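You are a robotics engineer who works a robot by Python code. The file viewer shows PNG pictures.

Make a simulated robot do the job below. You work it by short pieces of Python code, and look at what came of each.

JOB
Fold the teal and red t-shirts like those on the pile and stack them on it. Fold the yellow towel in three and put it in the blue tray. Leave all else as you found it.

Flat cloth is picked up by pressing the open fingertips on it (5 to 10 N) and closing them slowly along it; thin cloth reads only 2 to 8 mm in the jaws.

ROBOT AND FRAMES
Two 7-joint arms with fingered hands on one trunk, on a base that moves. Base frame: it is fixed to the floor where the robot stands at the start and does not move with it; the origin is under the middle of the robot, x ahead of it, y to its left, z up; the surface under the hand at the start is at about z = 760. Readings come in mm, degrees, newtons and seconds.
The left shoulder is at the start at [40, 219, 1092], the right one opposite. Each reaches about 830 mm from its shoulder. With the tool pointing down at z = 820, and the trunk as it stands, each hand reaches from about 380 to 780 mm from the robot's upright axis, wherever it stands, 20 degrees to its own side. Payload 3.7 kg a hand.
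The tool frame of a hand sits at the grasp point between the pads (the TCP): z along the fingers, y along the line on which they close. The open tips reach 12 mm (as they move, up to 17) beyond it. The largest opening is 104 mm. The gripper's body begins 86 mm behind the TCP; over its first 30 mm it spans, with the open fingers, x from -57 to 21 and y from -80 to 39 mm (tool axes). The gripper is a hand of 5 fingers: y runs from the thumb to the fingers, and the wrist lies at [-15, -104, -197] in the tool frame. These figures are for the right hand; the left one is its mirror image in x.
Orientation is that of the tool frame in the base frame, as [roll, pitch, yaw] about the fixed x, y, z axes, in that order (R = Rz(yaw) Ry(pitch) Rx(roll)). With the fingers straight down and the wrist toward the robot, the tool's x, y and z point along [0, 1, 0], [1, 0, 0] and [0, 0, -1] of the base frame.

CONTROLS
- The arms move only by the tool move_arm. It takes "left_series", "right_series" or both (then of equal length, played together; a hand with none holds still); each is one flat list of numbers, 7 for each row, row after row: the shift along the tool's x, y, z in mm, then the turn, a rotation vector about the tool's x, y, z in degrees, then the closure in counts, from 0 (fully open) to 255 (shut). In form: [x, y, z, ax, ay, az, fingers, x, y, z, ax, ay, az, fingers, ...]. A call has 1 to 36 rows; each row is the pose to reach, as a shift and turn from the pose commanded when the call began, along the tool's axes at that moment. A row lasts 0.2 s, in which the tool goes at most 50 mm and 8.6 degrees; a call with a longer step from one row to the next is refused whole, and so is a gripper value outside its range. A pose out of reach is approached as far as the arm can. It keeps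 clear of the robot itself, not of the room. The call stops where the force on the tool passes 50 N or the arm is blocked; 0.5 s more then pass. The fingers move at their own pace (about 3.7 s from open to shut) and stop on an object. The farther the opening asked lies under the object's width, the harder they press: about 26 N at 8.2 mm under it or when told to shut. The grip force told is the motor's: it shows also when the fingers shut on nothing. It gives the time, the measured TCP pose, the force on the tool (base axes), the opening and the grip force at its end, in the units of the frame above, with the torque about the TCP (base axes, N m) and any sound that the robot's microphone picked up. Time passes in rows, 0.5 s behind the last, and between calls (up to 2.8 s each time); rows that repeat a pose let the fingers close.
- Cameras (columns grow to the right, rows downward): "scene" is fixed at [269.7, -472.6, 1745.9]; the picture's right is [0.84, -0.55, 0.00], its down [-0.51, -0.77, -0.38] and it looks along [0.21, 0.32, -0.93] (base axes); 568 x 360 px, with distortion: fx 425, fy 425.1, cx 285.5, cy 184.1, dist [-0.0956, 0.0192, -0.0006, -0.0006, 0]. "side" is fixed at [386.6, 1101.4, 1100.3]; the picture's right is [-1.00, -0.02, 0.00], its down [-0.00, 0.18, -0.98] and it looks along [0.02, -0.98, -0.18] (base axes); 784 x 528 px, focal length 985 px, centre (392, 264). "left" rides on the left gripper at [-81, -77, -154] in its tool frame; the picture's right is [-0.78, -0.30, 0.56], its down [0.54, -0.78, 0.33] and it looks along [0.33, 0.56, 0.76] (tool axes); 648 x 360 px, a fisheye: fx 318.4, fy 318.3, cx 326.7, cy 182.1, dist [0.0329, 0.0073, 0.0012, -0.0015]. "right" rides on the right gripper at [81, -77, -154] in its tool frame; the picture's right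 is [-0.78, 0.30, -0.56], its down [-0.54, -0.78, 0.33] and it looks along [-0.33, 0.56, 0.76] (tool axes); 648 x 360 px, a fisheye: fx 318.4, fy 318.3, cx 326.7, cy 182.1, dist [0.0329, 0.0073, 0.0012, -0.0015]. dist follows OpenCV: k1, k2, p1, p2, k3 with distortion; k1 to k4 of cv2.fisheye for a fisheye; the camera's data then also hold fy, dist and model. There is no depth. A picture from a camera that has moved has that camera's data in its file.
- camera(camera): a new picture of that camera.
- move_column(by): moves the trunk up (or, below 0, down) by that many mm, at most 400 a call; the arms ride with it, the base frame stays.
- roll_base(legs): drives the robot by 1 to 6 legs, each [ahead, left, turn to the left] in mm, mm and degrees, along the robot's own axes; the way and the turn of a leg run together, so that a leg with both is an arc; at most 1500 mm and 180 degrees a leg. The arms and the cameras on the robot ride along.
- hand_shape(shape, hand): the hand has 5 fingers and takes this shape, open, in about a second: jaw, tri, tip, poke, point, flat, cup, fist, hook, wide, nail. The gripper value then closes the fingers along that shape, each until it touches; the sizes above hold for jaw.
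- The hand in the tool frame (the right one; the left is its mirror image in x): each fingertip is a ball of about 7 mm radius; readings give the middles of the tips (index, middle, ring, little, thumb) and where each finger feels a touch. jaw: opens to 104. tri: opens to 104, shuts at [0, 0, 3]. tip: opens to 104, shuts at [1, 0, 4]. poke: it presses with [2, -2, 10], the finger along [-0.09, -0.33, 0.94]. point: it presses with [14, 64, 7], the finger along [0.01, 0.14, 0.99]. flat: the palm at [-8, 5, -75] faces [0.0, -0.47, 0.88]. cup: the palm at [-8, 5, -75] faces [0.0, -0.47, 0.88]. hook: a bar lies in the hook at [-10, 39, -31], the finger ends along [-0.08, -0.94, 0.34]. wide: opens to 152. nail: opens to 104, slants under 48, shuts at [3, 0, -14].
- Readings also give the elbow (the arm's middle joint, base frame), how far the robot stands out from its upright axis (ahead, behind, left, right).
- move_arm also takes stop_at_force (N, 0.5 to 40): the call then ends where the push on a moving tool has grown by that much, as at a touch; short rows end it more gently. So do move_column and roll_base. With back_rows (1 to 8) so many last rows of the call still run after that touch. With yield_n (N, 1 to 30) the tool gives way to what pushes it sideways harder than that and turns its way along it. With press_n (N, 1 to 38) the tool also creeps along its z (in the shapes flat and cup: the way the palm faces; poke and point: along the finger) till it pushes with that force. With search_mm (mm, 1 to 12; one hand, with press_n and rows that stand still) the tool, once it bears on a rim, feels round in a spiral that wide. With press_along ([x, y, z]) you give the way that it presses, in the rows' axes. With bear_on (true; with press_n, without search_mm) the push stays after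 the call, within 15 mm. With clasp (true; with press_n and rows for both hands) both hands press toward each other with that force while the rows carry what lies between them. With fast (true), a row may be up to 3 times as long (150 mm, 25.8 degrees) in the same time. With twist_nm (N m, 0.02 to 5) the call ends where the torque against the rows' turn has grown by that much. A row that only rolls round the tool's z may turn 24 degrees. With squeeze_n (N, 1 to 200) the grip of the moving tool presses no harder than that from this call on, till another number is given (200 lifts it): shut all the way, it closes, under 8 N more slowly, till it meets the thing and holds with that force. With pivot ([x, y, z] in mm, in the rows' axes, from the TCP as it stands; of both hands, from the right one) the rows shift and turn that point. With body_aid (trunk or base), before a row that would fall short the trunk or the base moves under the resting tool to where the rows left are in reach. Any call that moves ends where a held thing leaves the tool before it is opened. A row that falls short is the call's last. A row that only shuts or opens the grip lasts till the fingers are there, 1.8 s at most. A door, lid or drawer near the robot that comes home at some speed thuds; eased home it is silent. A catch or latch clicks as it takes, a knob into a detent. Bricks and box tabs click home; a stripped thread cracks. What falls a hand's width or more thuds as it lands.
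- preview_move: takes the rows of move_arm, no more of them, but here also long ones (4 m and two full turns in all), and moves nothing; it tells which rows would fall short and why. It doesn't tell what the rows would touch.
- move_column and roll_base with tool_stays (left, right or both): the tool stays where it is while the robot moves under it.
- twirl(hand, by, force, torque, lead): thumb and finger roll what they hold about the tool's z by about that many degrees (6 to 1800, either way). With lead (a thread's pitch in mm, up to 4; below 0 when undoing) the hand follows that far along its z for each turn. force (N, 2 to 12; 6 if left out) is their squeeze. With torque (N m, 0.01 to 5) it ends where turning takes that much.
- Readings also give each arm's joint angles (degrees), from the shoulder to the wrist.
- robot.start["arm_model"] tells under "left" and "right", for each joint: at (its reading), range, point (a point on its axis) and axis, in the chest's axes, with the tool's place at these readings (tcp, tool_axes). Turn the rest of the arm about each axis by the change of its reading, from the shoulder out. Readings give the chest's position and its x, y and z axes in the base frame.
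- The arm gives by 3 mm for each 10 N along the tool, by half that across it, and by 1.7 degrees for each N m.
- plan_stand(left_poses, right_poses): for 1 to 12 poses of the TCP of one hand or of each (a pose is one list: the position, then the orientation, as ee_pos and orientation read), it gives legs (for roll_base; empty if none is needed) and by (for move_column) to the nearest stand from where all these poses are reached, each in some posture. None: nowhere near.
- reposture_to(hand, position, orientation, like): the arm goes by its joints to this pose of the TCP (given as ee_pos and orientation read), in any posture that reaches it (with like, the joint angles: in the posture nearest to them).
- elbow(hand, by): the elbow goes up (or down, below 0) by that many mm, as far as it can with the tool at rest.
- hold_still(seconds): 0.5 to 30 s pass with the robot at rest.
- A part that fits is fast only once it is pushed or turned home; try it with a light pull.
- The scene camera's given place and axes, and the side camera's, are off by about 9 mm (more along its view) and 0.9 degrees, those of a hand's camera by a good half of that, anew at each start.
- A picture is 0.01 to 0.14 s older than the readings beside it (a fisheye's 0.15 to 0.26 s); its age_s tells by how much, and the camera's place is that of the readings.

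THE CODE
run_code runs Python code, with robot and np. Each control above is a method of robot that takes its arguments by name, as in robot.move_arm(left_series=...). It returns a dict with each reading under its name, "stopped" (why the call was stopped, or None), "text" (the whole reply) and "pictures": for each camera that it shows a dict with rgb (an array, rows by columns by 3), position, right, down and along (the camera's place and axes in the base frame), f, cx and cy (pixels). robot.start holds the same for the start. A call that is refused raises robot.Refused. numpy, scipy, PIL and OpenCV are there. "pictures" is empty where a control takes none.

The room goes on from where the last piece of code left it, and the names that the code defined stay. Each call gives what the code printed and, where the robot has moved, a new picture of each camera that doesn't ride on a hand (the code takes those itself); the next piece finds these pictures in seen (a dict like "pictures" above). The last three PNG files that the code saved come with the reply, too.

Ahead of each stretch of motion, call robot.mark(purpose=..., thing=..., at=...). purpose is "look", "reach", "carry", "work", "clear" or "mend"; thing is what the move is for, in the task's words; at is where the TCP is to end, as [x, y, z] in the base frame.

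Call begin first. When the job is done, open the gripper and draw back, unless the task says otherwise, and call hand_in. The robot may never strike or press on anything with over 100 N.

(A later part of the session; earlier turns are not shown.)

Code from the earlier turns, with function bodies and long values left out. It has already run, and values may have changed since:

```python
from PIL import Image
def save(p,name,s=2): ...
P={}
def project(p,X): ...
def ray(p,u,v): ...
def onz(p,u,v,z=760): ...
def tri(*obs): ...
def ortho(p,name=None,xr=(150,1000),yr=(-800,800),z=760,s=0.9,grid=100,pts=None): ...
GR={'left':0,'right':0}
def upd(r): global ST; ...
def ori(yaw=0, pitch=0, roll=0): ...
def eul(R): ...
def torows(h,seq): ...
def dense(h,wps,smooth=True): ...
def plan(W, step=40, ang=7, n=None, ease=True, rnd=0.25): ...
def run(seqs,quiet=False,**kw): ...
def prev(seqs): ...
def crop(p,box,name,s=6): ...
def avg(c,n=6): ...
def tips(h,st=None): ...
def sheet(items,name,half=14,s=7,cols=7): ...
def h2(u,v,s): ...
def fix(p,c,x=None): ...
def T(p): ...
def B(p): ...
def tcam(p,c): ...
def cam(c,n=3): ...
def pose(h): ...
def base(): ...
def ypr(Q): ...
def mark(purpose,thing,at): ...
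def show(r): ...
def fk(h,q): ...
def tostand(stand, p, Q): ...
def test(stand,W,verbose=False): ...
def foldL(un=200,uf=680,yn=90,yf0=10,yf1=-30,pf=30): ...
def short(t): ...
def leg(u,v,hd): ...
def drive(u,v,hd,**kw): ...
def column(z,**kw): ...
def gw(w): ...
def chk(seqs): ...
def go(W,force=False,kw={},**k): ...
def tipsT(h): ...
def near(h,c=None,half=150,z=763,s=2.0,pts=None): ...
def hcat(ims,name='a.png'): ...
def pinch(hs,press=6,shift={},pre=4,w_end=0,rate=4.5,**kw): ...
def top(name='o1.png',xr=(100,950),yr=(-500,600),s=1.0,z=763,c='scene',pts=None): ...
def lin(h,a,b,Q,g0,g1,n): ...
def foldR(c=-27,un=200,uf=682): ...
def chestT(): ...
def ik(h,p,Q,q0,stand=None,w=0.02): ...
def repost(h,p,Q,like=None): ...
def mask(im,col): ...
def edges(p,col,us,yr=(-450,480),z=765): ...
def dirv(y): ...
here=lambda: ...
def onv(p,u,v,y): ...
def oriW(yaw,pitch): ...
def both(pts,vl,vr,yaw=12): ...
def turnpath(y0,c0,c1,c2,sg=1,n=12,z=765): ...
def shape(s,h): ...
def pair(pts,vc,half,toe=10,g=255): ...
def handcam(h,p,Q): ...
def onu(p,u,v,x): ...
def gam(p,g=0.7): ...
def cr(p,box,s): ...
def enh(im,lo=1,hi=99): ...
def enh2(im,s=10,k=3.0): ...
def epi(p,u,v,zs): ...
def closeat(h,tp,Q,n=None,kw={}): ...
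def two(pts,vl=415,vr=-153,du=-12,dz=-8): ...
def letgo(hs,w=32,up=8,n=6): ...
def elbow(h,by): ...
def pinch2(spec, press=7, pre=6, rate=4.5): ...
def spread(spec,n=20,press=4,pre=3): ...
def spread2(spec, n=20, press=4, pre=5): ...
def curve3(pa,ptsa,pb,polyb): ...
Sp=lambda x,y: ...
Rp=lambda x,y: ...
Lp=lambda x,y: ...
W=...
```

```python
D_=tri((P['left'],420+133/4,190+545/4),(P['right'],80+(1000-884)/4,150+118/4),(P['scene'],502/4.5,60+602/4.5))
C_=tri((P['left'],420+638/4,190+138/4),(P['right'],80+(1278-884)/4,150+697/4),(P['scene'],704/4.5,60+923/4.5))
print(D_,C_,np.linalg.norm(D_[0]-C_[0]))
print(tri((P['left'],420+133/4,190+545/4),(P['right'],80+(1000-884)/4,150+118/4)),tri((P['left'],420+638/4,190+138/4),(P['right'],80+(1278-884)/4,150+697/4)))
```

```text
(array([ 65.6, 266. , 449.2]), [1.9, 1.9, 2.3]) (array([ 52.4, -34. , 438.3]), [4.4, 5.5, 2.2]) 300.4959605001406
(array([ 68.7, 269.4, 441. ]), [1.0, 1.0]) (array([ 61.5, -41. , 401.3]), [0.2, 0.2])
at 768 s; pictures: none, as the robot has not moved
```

```python
mark('work','yellow towel, lay flat',(445,96,905))
r=drive(-175,0,0)
if not r.get('stopped'):
    W={'left':[((445,220,905),ori(-12,4),255)],'right':[((452,-28,902),ori(32,4),255)]}
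    r=go(W,step=20,ang=5)
cam('left',1);cam('right',1)
hcat([cr(P['left'],(0,0,648,360),1.4),cr(P['right'],(0,0,648,360),1.4)],'h.png')
top('o1.png',xr=(60,560),yr=(-150,400),s=1.6,z=764);
```

```text
t 770.3 stopped None base [-172.     3.2    0. ] trunk 1073.2
 left p[300.7 220.9 910.3] ypr[-11.8  10.2   0.1] F[-0.4 -0.2 -0.8] w0.0 gf25.2 elb[  10.  496. 1005.]
 right p[301.6 -24.7 909.8] ypr[32.3 10.1  0. ] F[-0.7  0.4 -0.3] w4.9 gf11.6 elb[ 119. -354.  937.]
t 773.3 stopped None base [-171.9    3.2    0. ] trunk 1073.3
 left p[445.3 220.2 904.7] ypr[-11.7   3.8   0. ] F[-0.2 -0.2 -1. ] w0.0 gf25.4 elb[ 105.  419. 1000.]
 right p[451.9 -27.1 901.8] ypr[32.1  3.9  0.1] F[-0.5  0.6 -0.5] w4.9 gf11.9 elb[ 161. -291.  979.]
at 776 s; pictures: scene, side, h.png, o1.png
```

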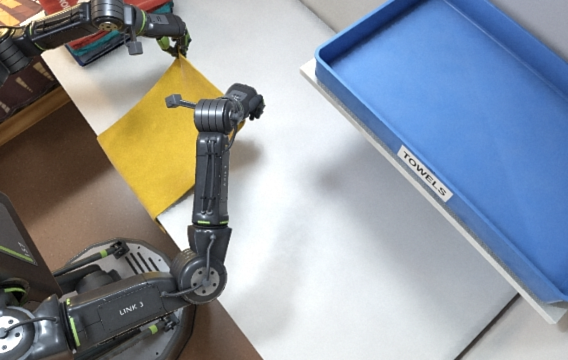

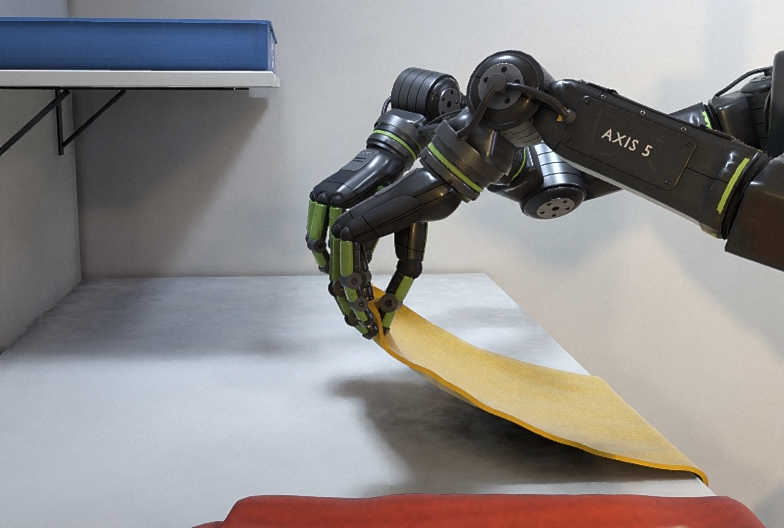

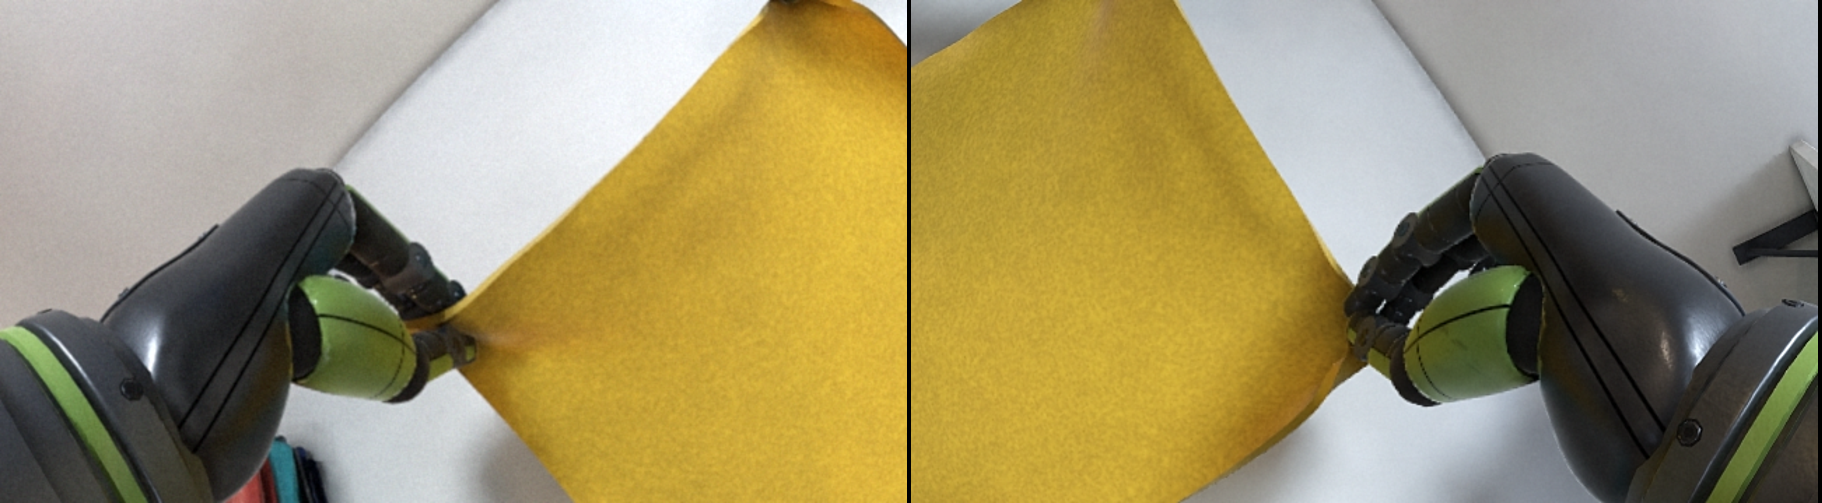

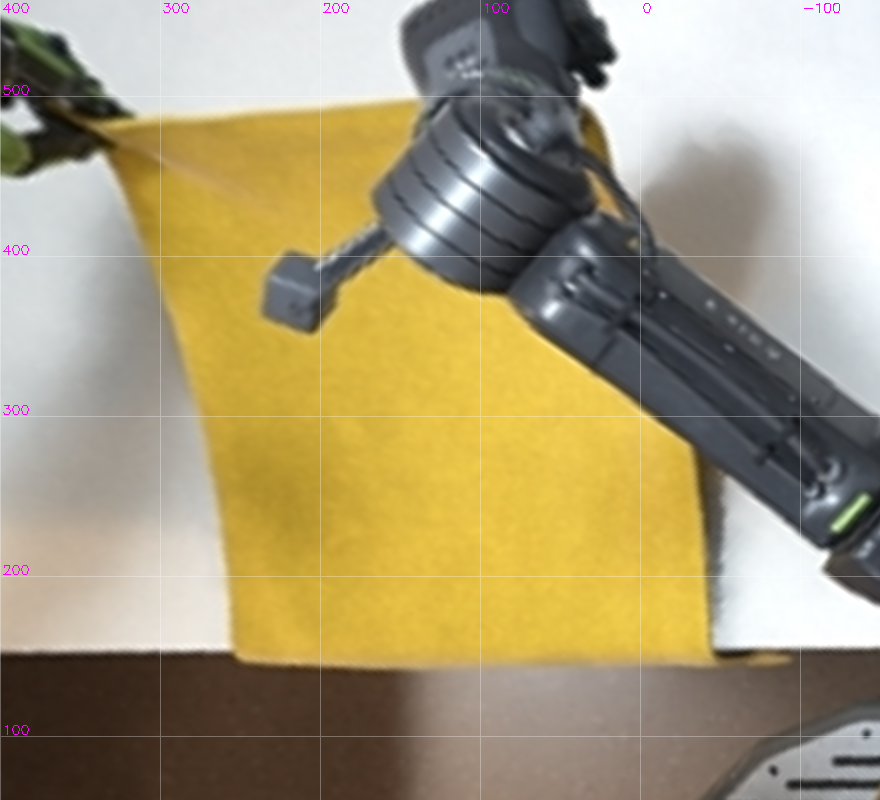

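```python
mark('work','yellow towel, lay flat',(520,112,900))
W={'left':[((514,236,900),ori(-12,4),255)],'right':[((524,-11,897),ori(32,4),255)]}
r=go(W,step=12,ang=5)
top('o1.png',xr=(60,600),yr=(-150,400),s=1.6,z=764)
hcat([cr(cam('side',3),(280,250,784,528),3)],'b.png')
```

```text
t 778.0 stopped None base [-171.9    3.2    0. ] trunk 1073.4
 left p[513.9 235.3 900.3] ypr[-12.3   4.3   0.1] F[-0.8  0.2 -0.8] w0.0 gf26.2 elb[ 135.  380. 1013.]
 right p[524.5 -12.1 897.3] ypr[32.1  4.  -0.2] F[-0.5  0.7 -0.8] w4.9 gf11.6 elb[ 180. -225. 1017.]
at 779 s; pictures: scene, side, o1.png, b.png
```

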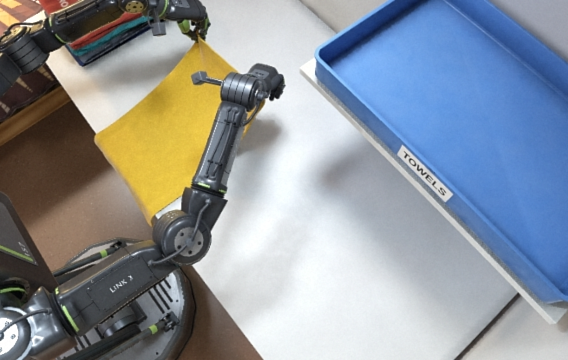

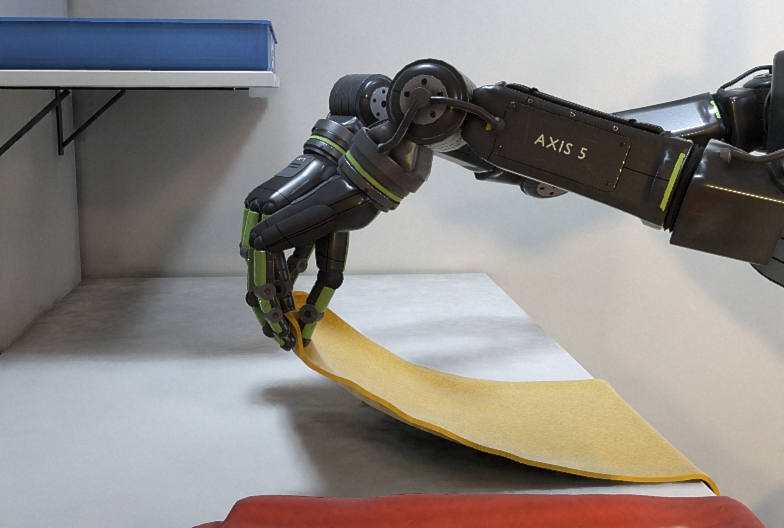

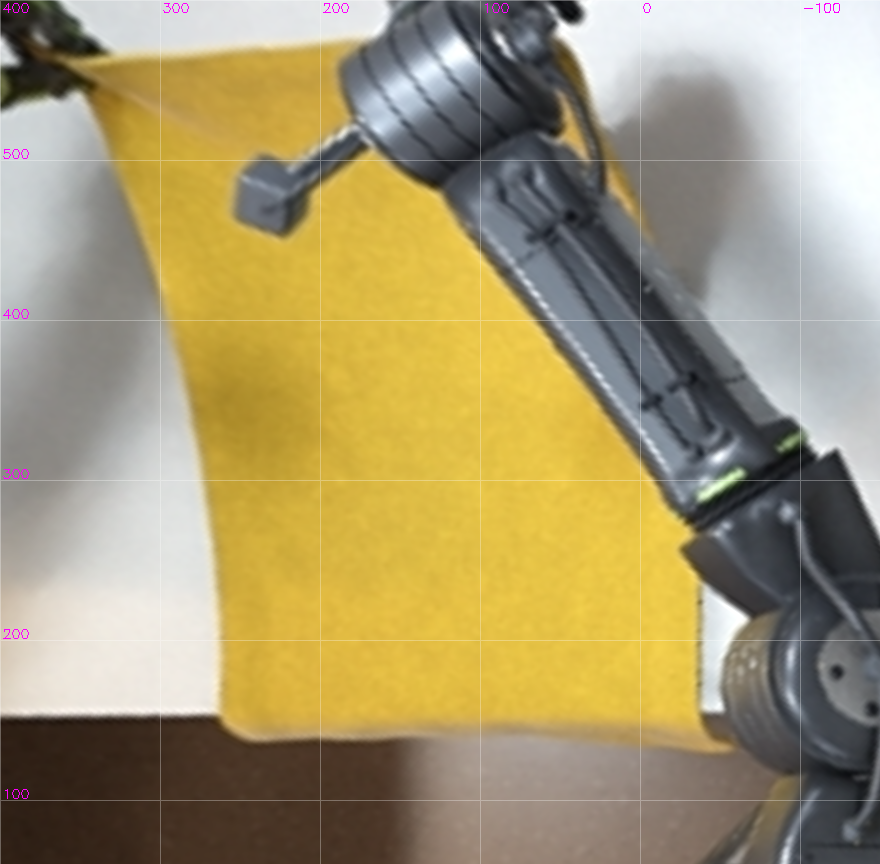

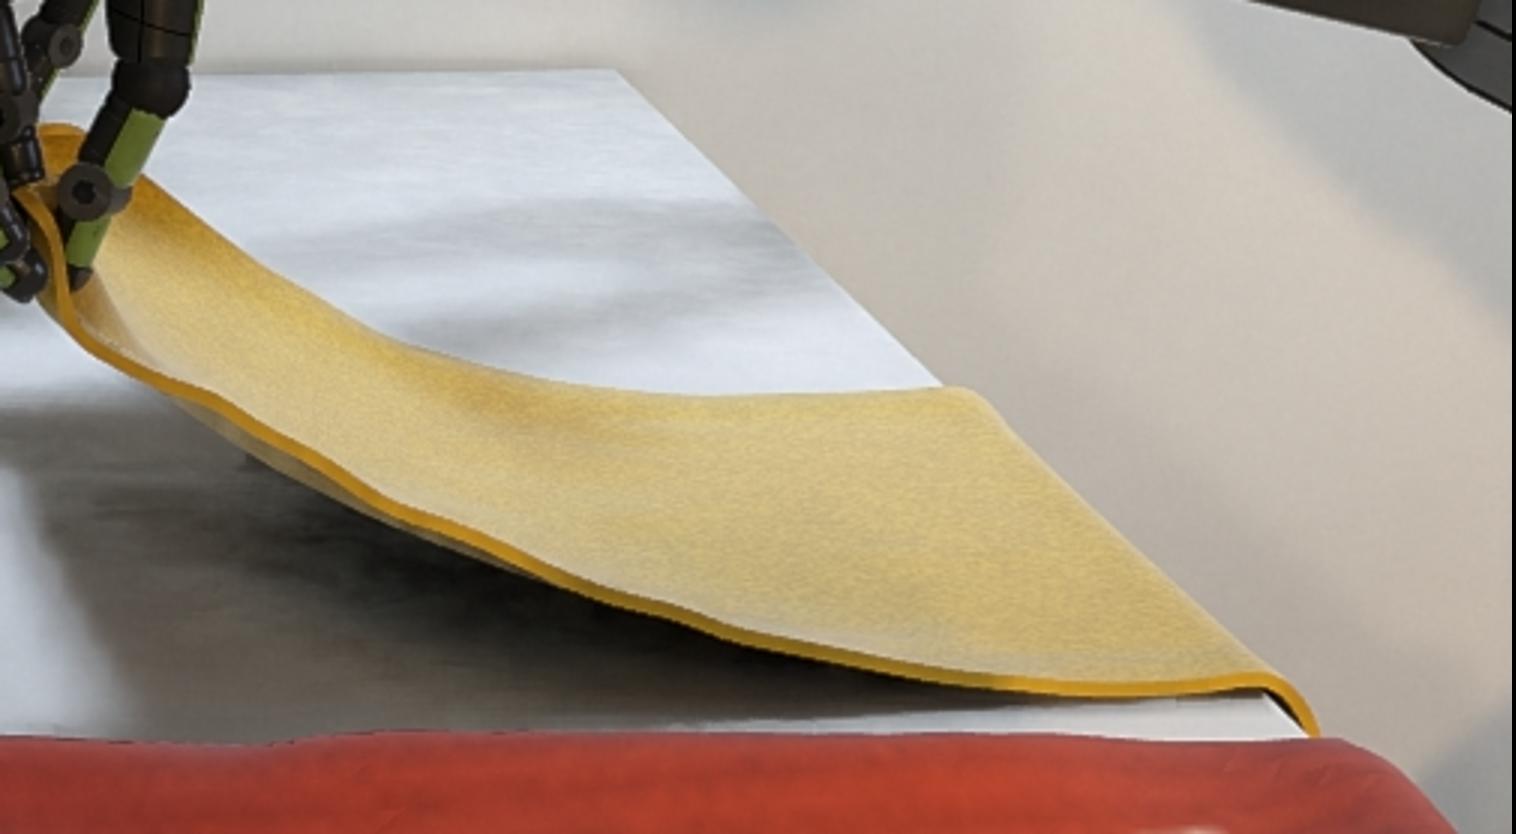

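```python
p=P['side']; Sq=lambda x,y:(280+x/3,250+y/3)
pts=[(20,188),(48,215),(62,280),(75,325),(120,362),(200,398),(300,455),(400,510),(500,550),(600,595),(750,638),(900,672),(1050,688),(1200,686),(1265,680),(1298,700),(1315,735)]
vs=np.r_[250,250,250,250,np.linspace(252,263,10),263,263,263]
X=np.array([onv(p,*Sq(*q),v) for q,v in zip(pts,vs)]); print(X.round()); print(np.cumsum(np.linalg.norm(np.diff(X,axis=0),axis=1)).round())
Image.fromarray(cr(cam('scene',6),(80,120,200,240),7)).save('b.png')
```

```text
[[520. 250. 919.]
 [513. 250. 912.]
 [509. 250. 893.]
 [506. 250. 880.]
 [493. 252. 869.]
 [471. 253. 859.]
 [443. 254. 842.]
 [414. 256. 825.]
 [385. 257. 813.]
 [356. 258. 799.]
 [312. 259. 785.]
 [268. 261. 773.]
 [223. 262. 767.]
 [179. 263. 767.]
 [159. 263. 768.]
 [148. 263. 761.]
 [142. 263. 750.]]
[ 11.  30.  44.  60.  85. 118. 151. 182. 214. 260. 306. 351. 396. 416.
 428. 441.]
at 779 s; pictures: b.png
```

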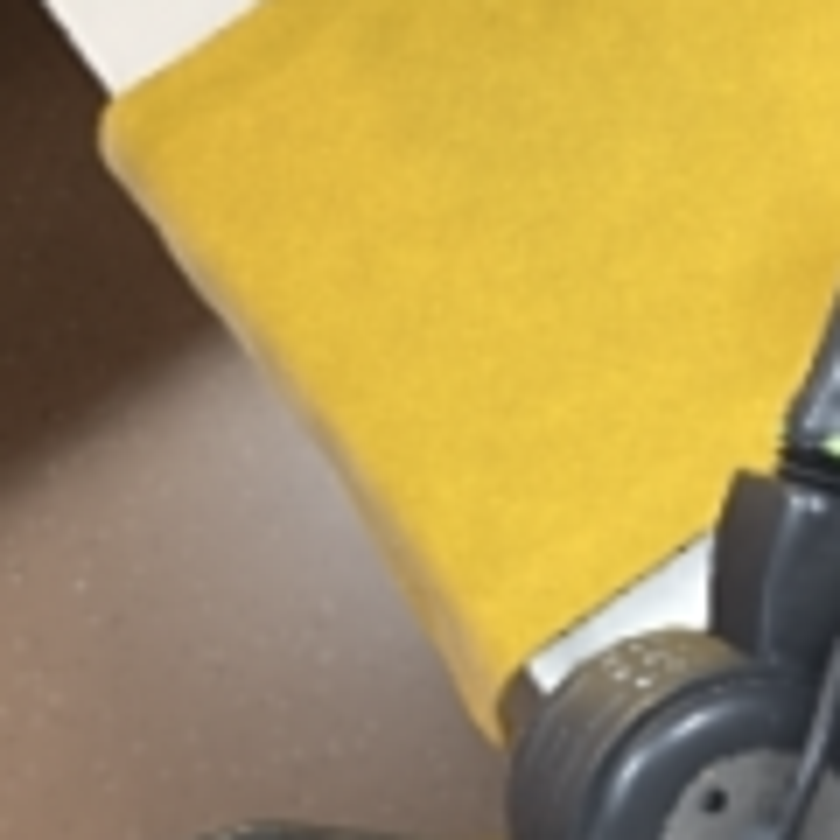

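```python
W={'left':[((534,240,898),ori(-12,4),255)],'right':[((546,-7,895),ori(32,4),255)]}
r=go(W,step=8,ang=5)
top('o1.png',xr=(90,330),yr=(-120,320),s=3,z=764)
hcat([cr(cam('side',3),(540,350,784,528),5)],'b.png')
```

```text
t 780.6 stopped None base [-171.9    3.2    0. ] trunk 1073.4
 left p[534.7 240.5 898.2] ypr[-12.2   4.2   0. ] F[-0.1 -0.3 -0.8] w0.0 gf26.0 elb[ 146.  363. 1019.]
 right p[546.4  -6.9 895.3] ypr[32.   4.1 -0.2] F[-0.5  0.7 -0.4] w4.9 gf11.8 elb[ 182. -192. 1040.]
at 781 s; pictures: scene, side, o1.png, b.png
```

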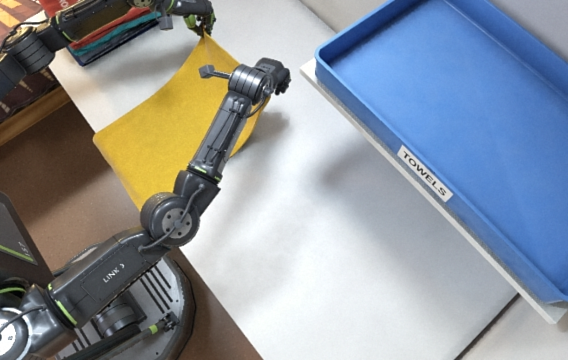

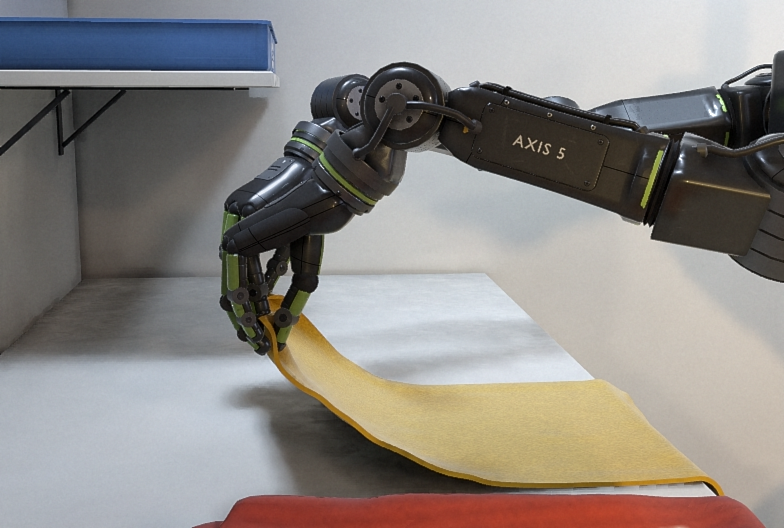

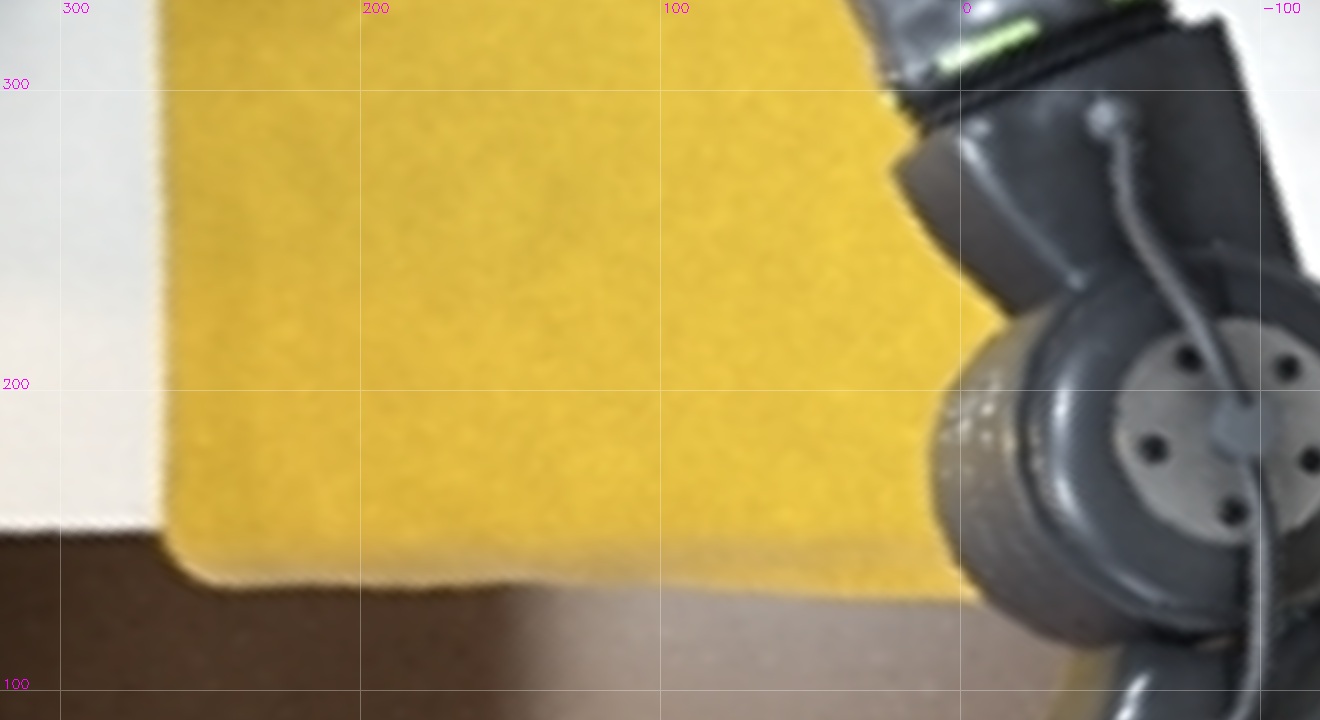

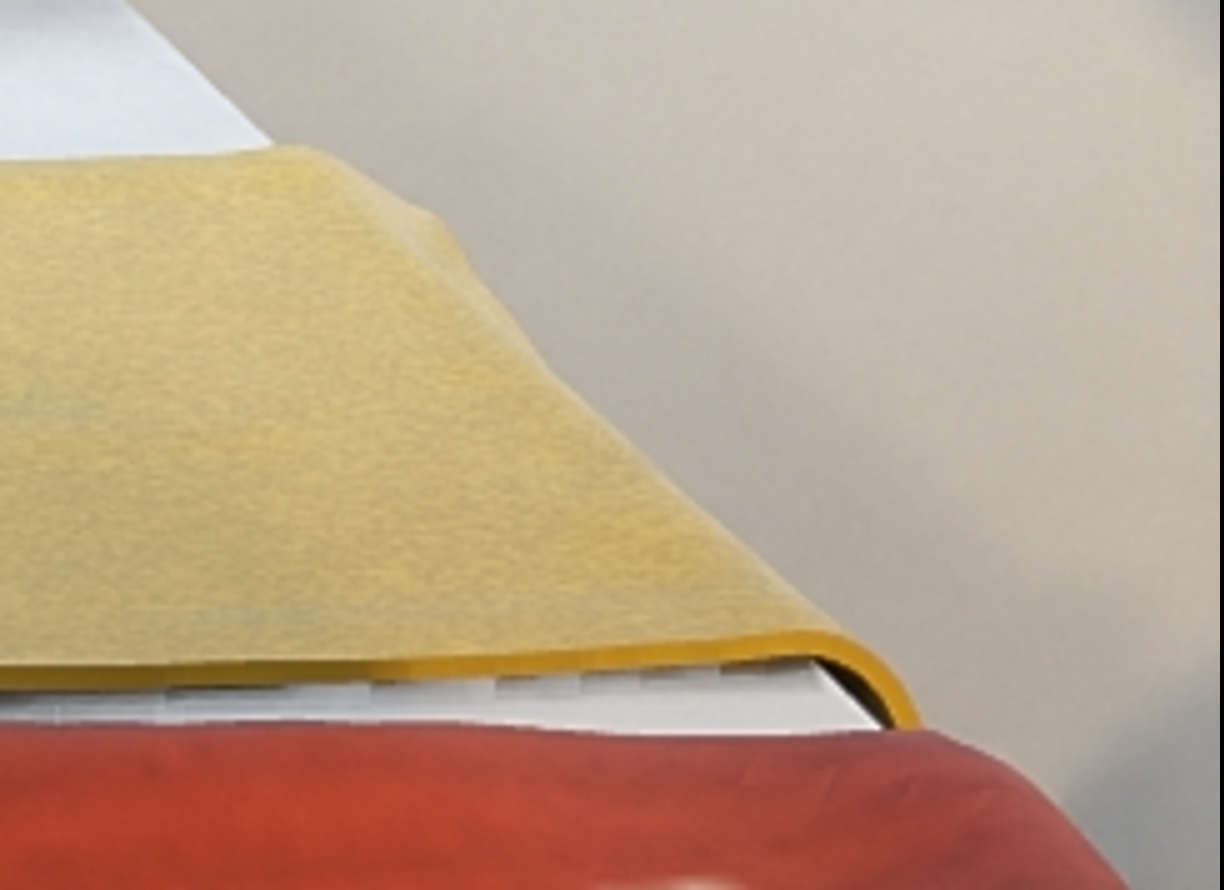

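```python
print(onv(P['side'],628,393.6,-35))
pts=[(492,892,12),(442,874,22),(386,845,36),(342,810,50),(323,794,56)]
du=[6,-2,-12,-20,-22]
W={'left':[((u,241+i*0.75,z),oriW(-12,p),255) for i,(u,z,p) in enumerate(pts)],
   'right':[((u+du[i],-6+i*0.75,z-3),oriW(30,p*0.85),255) for i,(u,z,p) in enumerate(pts)]}
mark('work','yellow towel, first fold',(312,120,792))
r=go(W,step=16,ang=4)
top('o1.png',xr=(90,520),yr=(-120,340),s=2.2,z=768)
hcat([cr(cam('side',3),(330,300,784,528),3)],'b.png')
cam('left',2);cam('right',2)
hcat([cr(P['left'],(0,0,648,360),1.4),cr(P['right'],(0,0,648,360),1.4)],'h.png')
```

```text
[123.5 -35.  748.6]
t 785.7 stopped None base [-171.9    3.2    0. ] trunk 1073.1
 left p[321.2 242.5 795.6] ypr[-20.3  53.6  16.8] F[ 0.1 -0.4 -1. ] w0.0 gf25.5 elb[-116.  468.  874.]
 right p[299.6  -2.1 791.7] ypr[ 40.2  39.9 -28.3] F[-1.8  0.   1.4] w5.2 gf11.6 elb[  26. -351.  833.]
at 786 s; pictures: scene, side, o1.png, b.png, h.png
```

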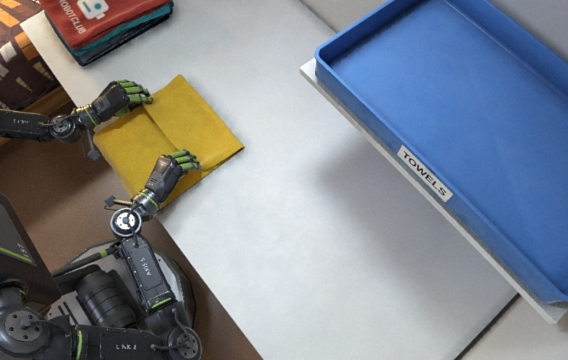

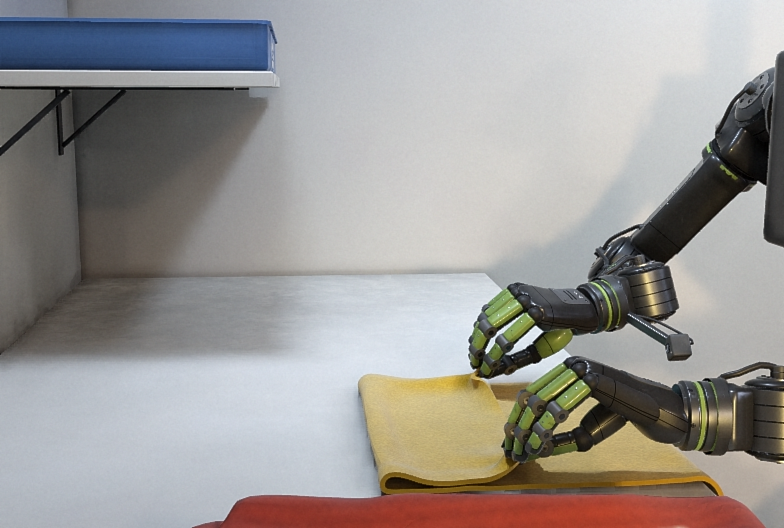

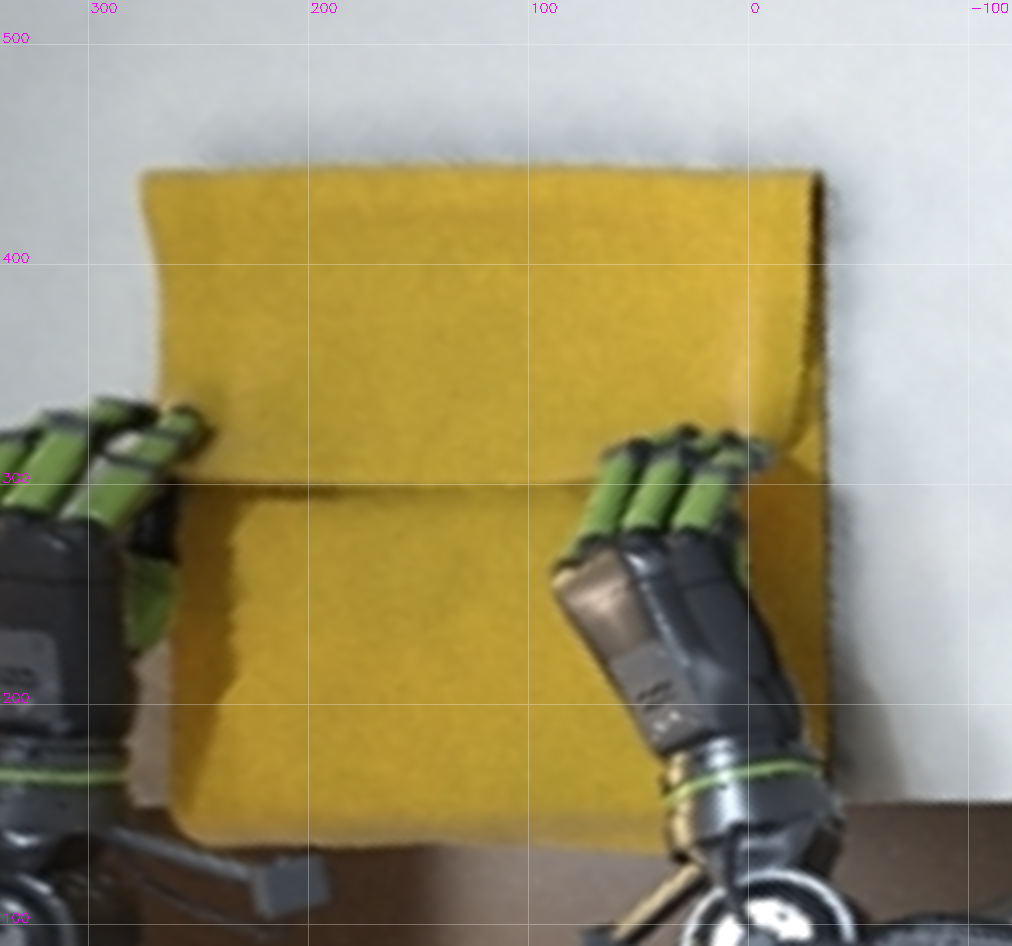

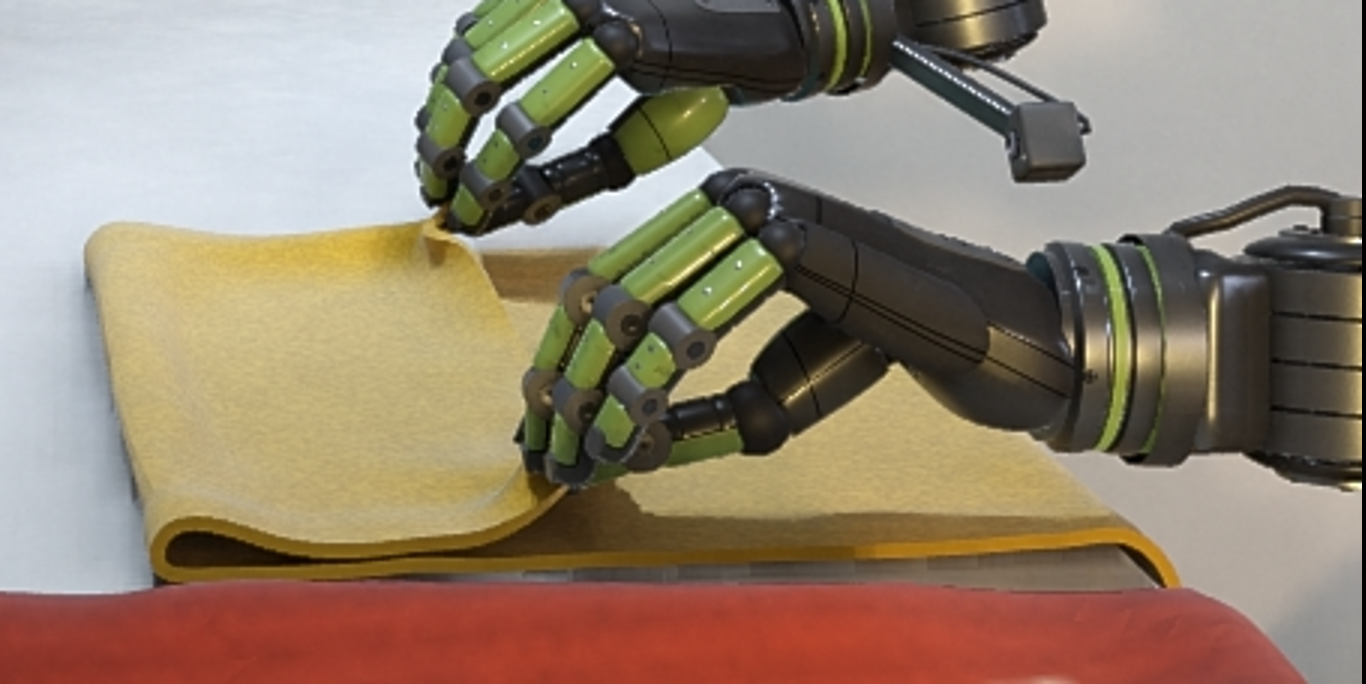

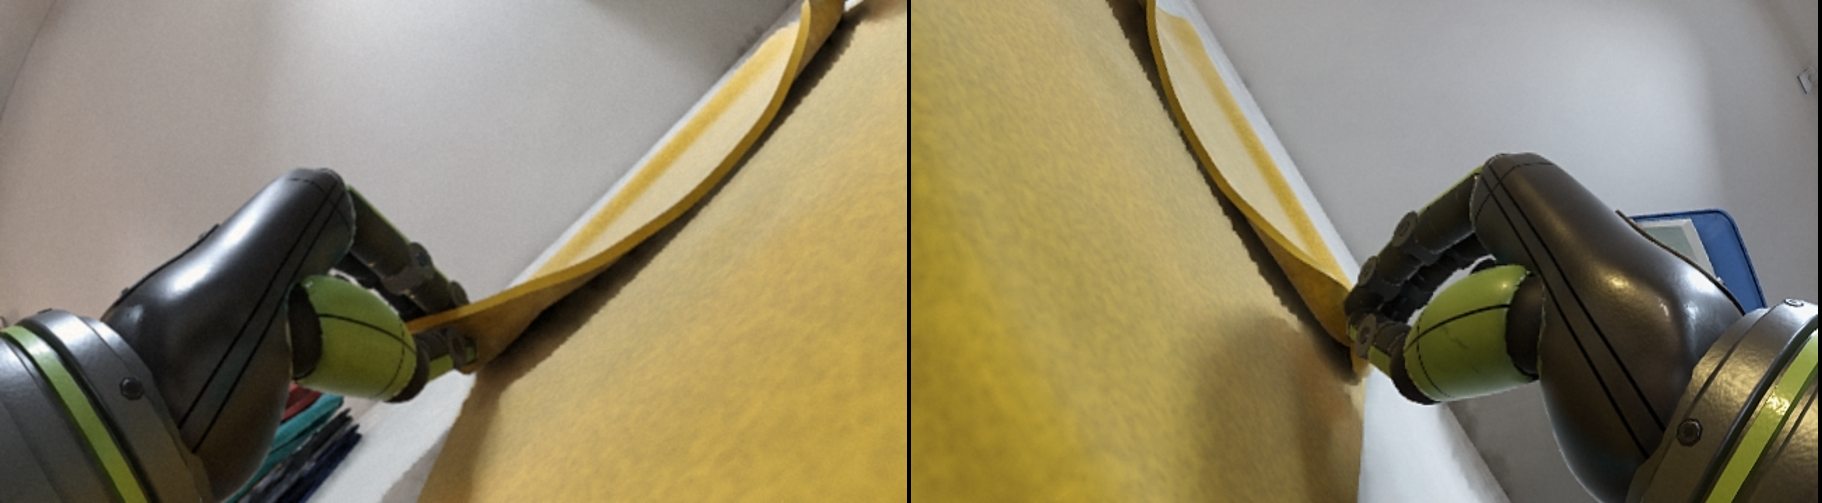

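```python
sq={}
for h in ('left','right'):
    p,Q=pose(h); a=p+[-5,0,-3]
    sq[h]=lin(h,p,a,Q,255,255,2)+lin(h,a,a+[-6,0,7],Q,232,gw(26),6)
assert chk(sq); r=run(sq,quiet=True)
mark('clear','yellow towel',(230,120,815))
sq={h:lin(h,pose(h)[0],pose(h)[0]+[-38,0,14],pose(h)[1],GR[h],gw(34),4) for h in ('left','right')}
assert chk(sq); r=run(sq)
top('o1.png',xr=(90,520),yr=(-120,340),s=2.2,z=768)
cam('left',2);cam('right',2)
hcat([cr(P['left'],(0,0,648,360),1.4),cr(P['right'],(0,0,648,360),1.4)],'h.png')
```

```text
t 789.4 stopped None base [-171.9    3.2    0. ] trunk 1072.8
 left p[272.4 242.9 813.2] ypr[-20.3  53.7  16.9] F[ 0.3 -0.2 -0.8] w35.1 gf0.0 elb[-144.  487.  900.]
 right p[250.9  -2.4 809.4] ypr[ 40.2  39.9 -28.3] F[-1.8 -0.3  1.5] w32.5 gf0.1 elb[  14. -355.  827.]
at 789 s; pictures: scene, side, o1.png, h.png
```

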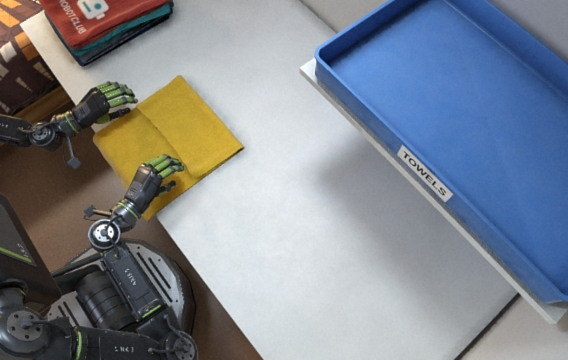

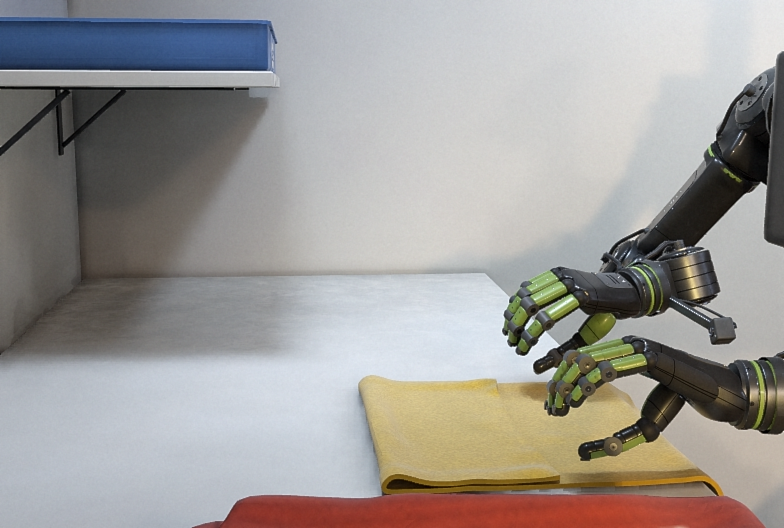

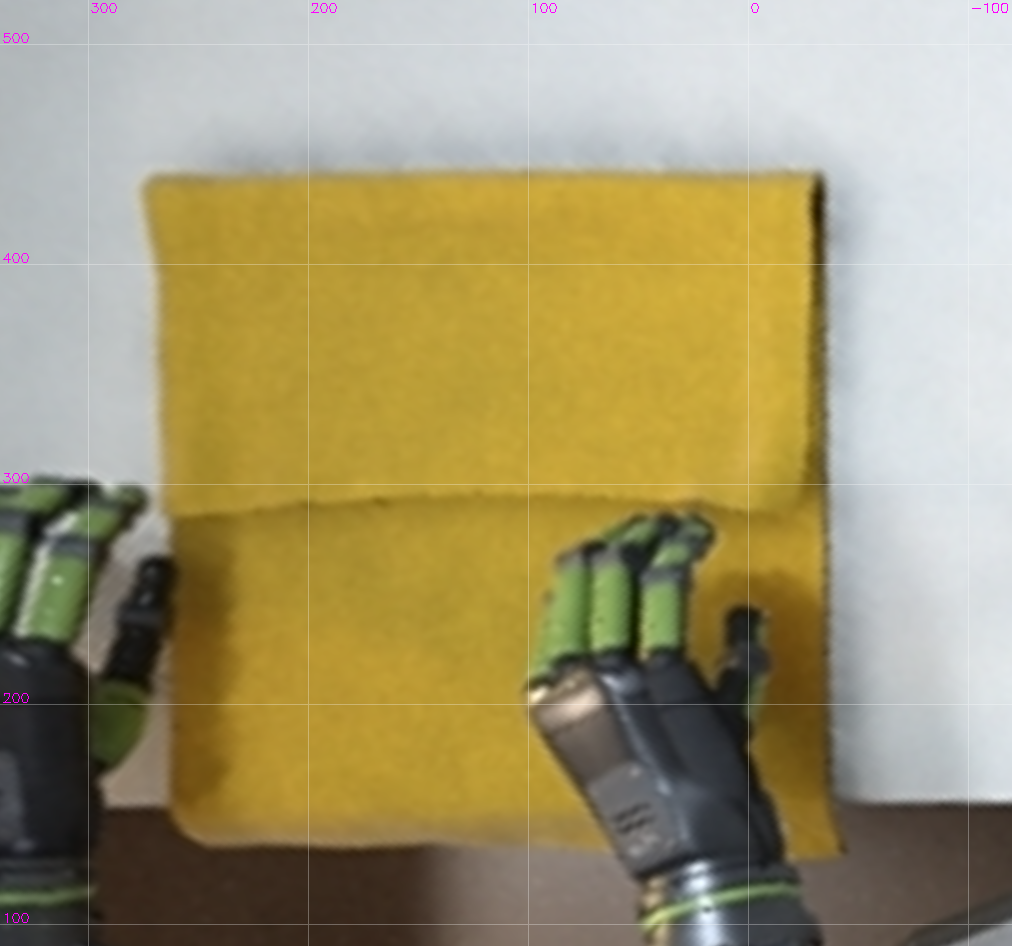

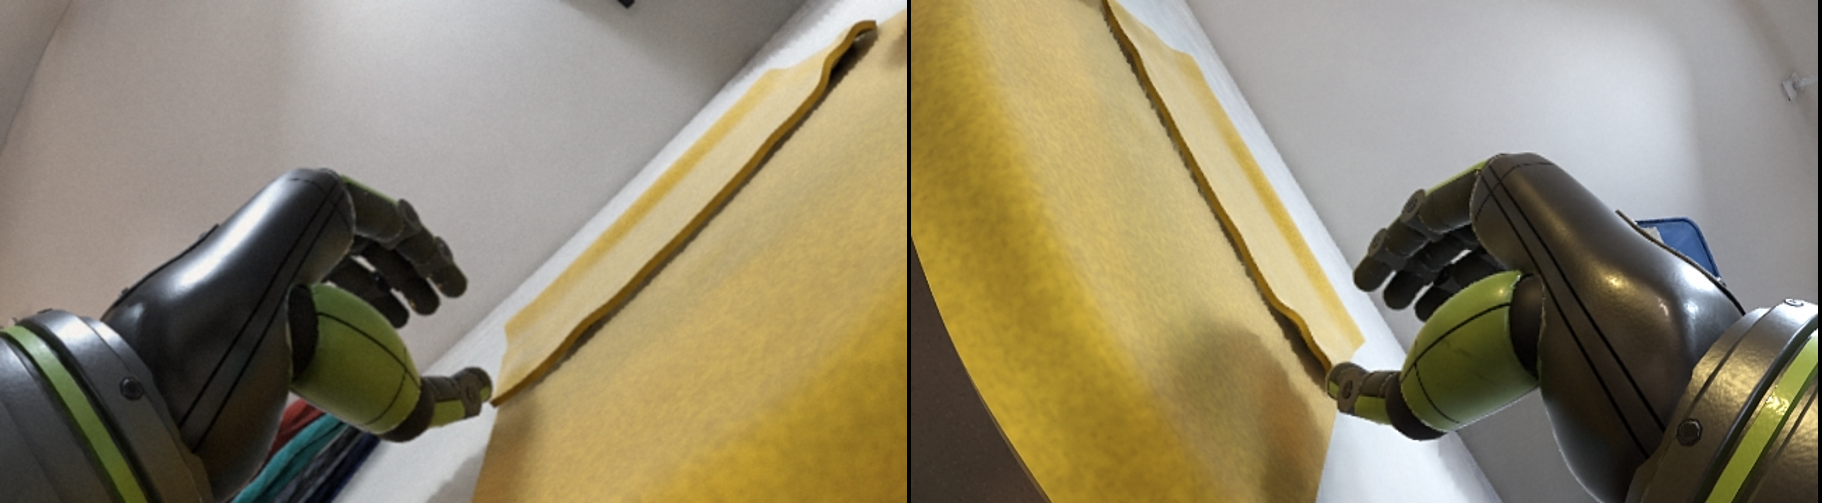

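```python
mark('reach','yellow towel, near end',(80,114,757))
r=drive(-365,112,0)
print(pose('left')[0],pose('right')[0])
```

```text
t 791.5 stopped None base [-363.6  114.8    0.1] trunk 1073.0
 left p[ 80.3 352.7 813.2] ypr[-20.3  53.8  16.9] F[ 0.3 -0.3 -1.1] w35.1 gf0.1 elb[-337.  596.  900.]
 right p[ 59.4 107.3 809.4] ypr[ 40.4  39.9 -28.4] F[-2.  -0.3  1.3] w32.5 gf0.0 elb[-177. -246.  827.]
[ 80.3 352.7 813.2] [ 59.4 107.3 809.4]
at 792 s; pictures: scene, side
```

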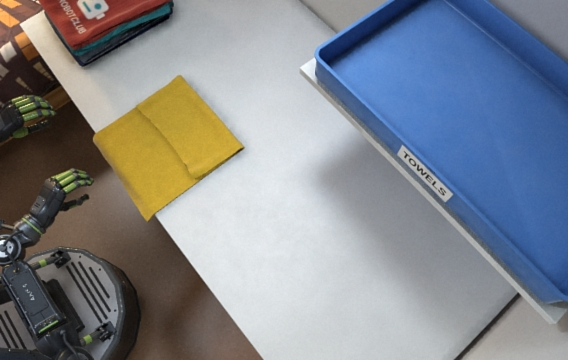

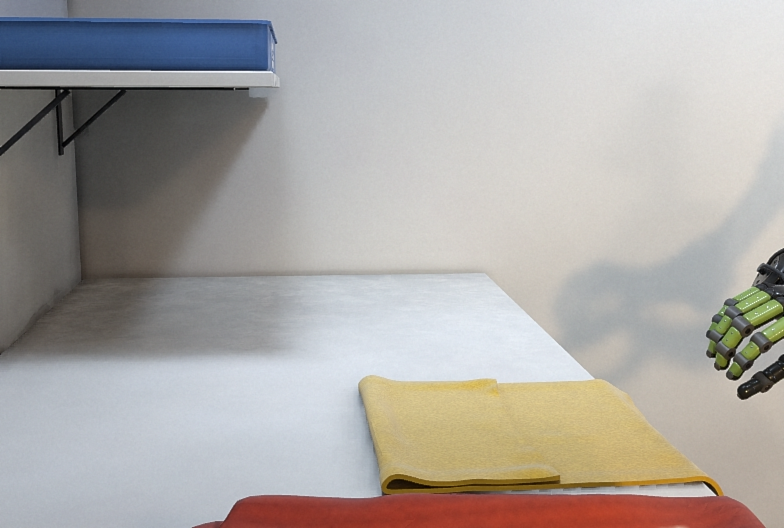

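```python
W=pair([(82,790,68),(92,755,82)],114,126,g=gw(62))
r=go(W,step=30,ang=7)
cam('left',3);cam('right',3)
hcat([cr(gam(P['left']),(260,100,648,360),2.3),cr(gam(P['right']),(0,100,388,360),2.3)],'h.png')
print(tipsT('left'),tipsT('right'))
```

```text
t 794.4 stopped None base [-363.7  114.8    0.1] trunk 1073.0
 left p[ 92.5 238.8 754.9] ypr[  0.1  81.9 -10. ] F[ 0.6  0.  -1.3] w60.1 gf0.1 elb[-302.  480.  794.]
 right p[ 92.8 -12.4 754.8] ypr[ 0.  81.9 10. ] F[-2.7  0.2  2.4] w61.1 gf0.1 elb[-245. -282.  819.]
[[100.2 232.2 792.1]
 [103.5 249.1 792.3]
 [102.5 266.3 791.3]
 [ 93.5 283.4 795.4]
 [ 90.3 238.6 716.7]] [[101.4  -4.9 791.5]
 [104.2 -22.9 792. ]
 [104.3 -39.  791.9]
 [ 94.3 -57.2 795.9]
 [ 90.5 -13.1 716.6]]
at 794 s; pictures: scene, side, h.png
```

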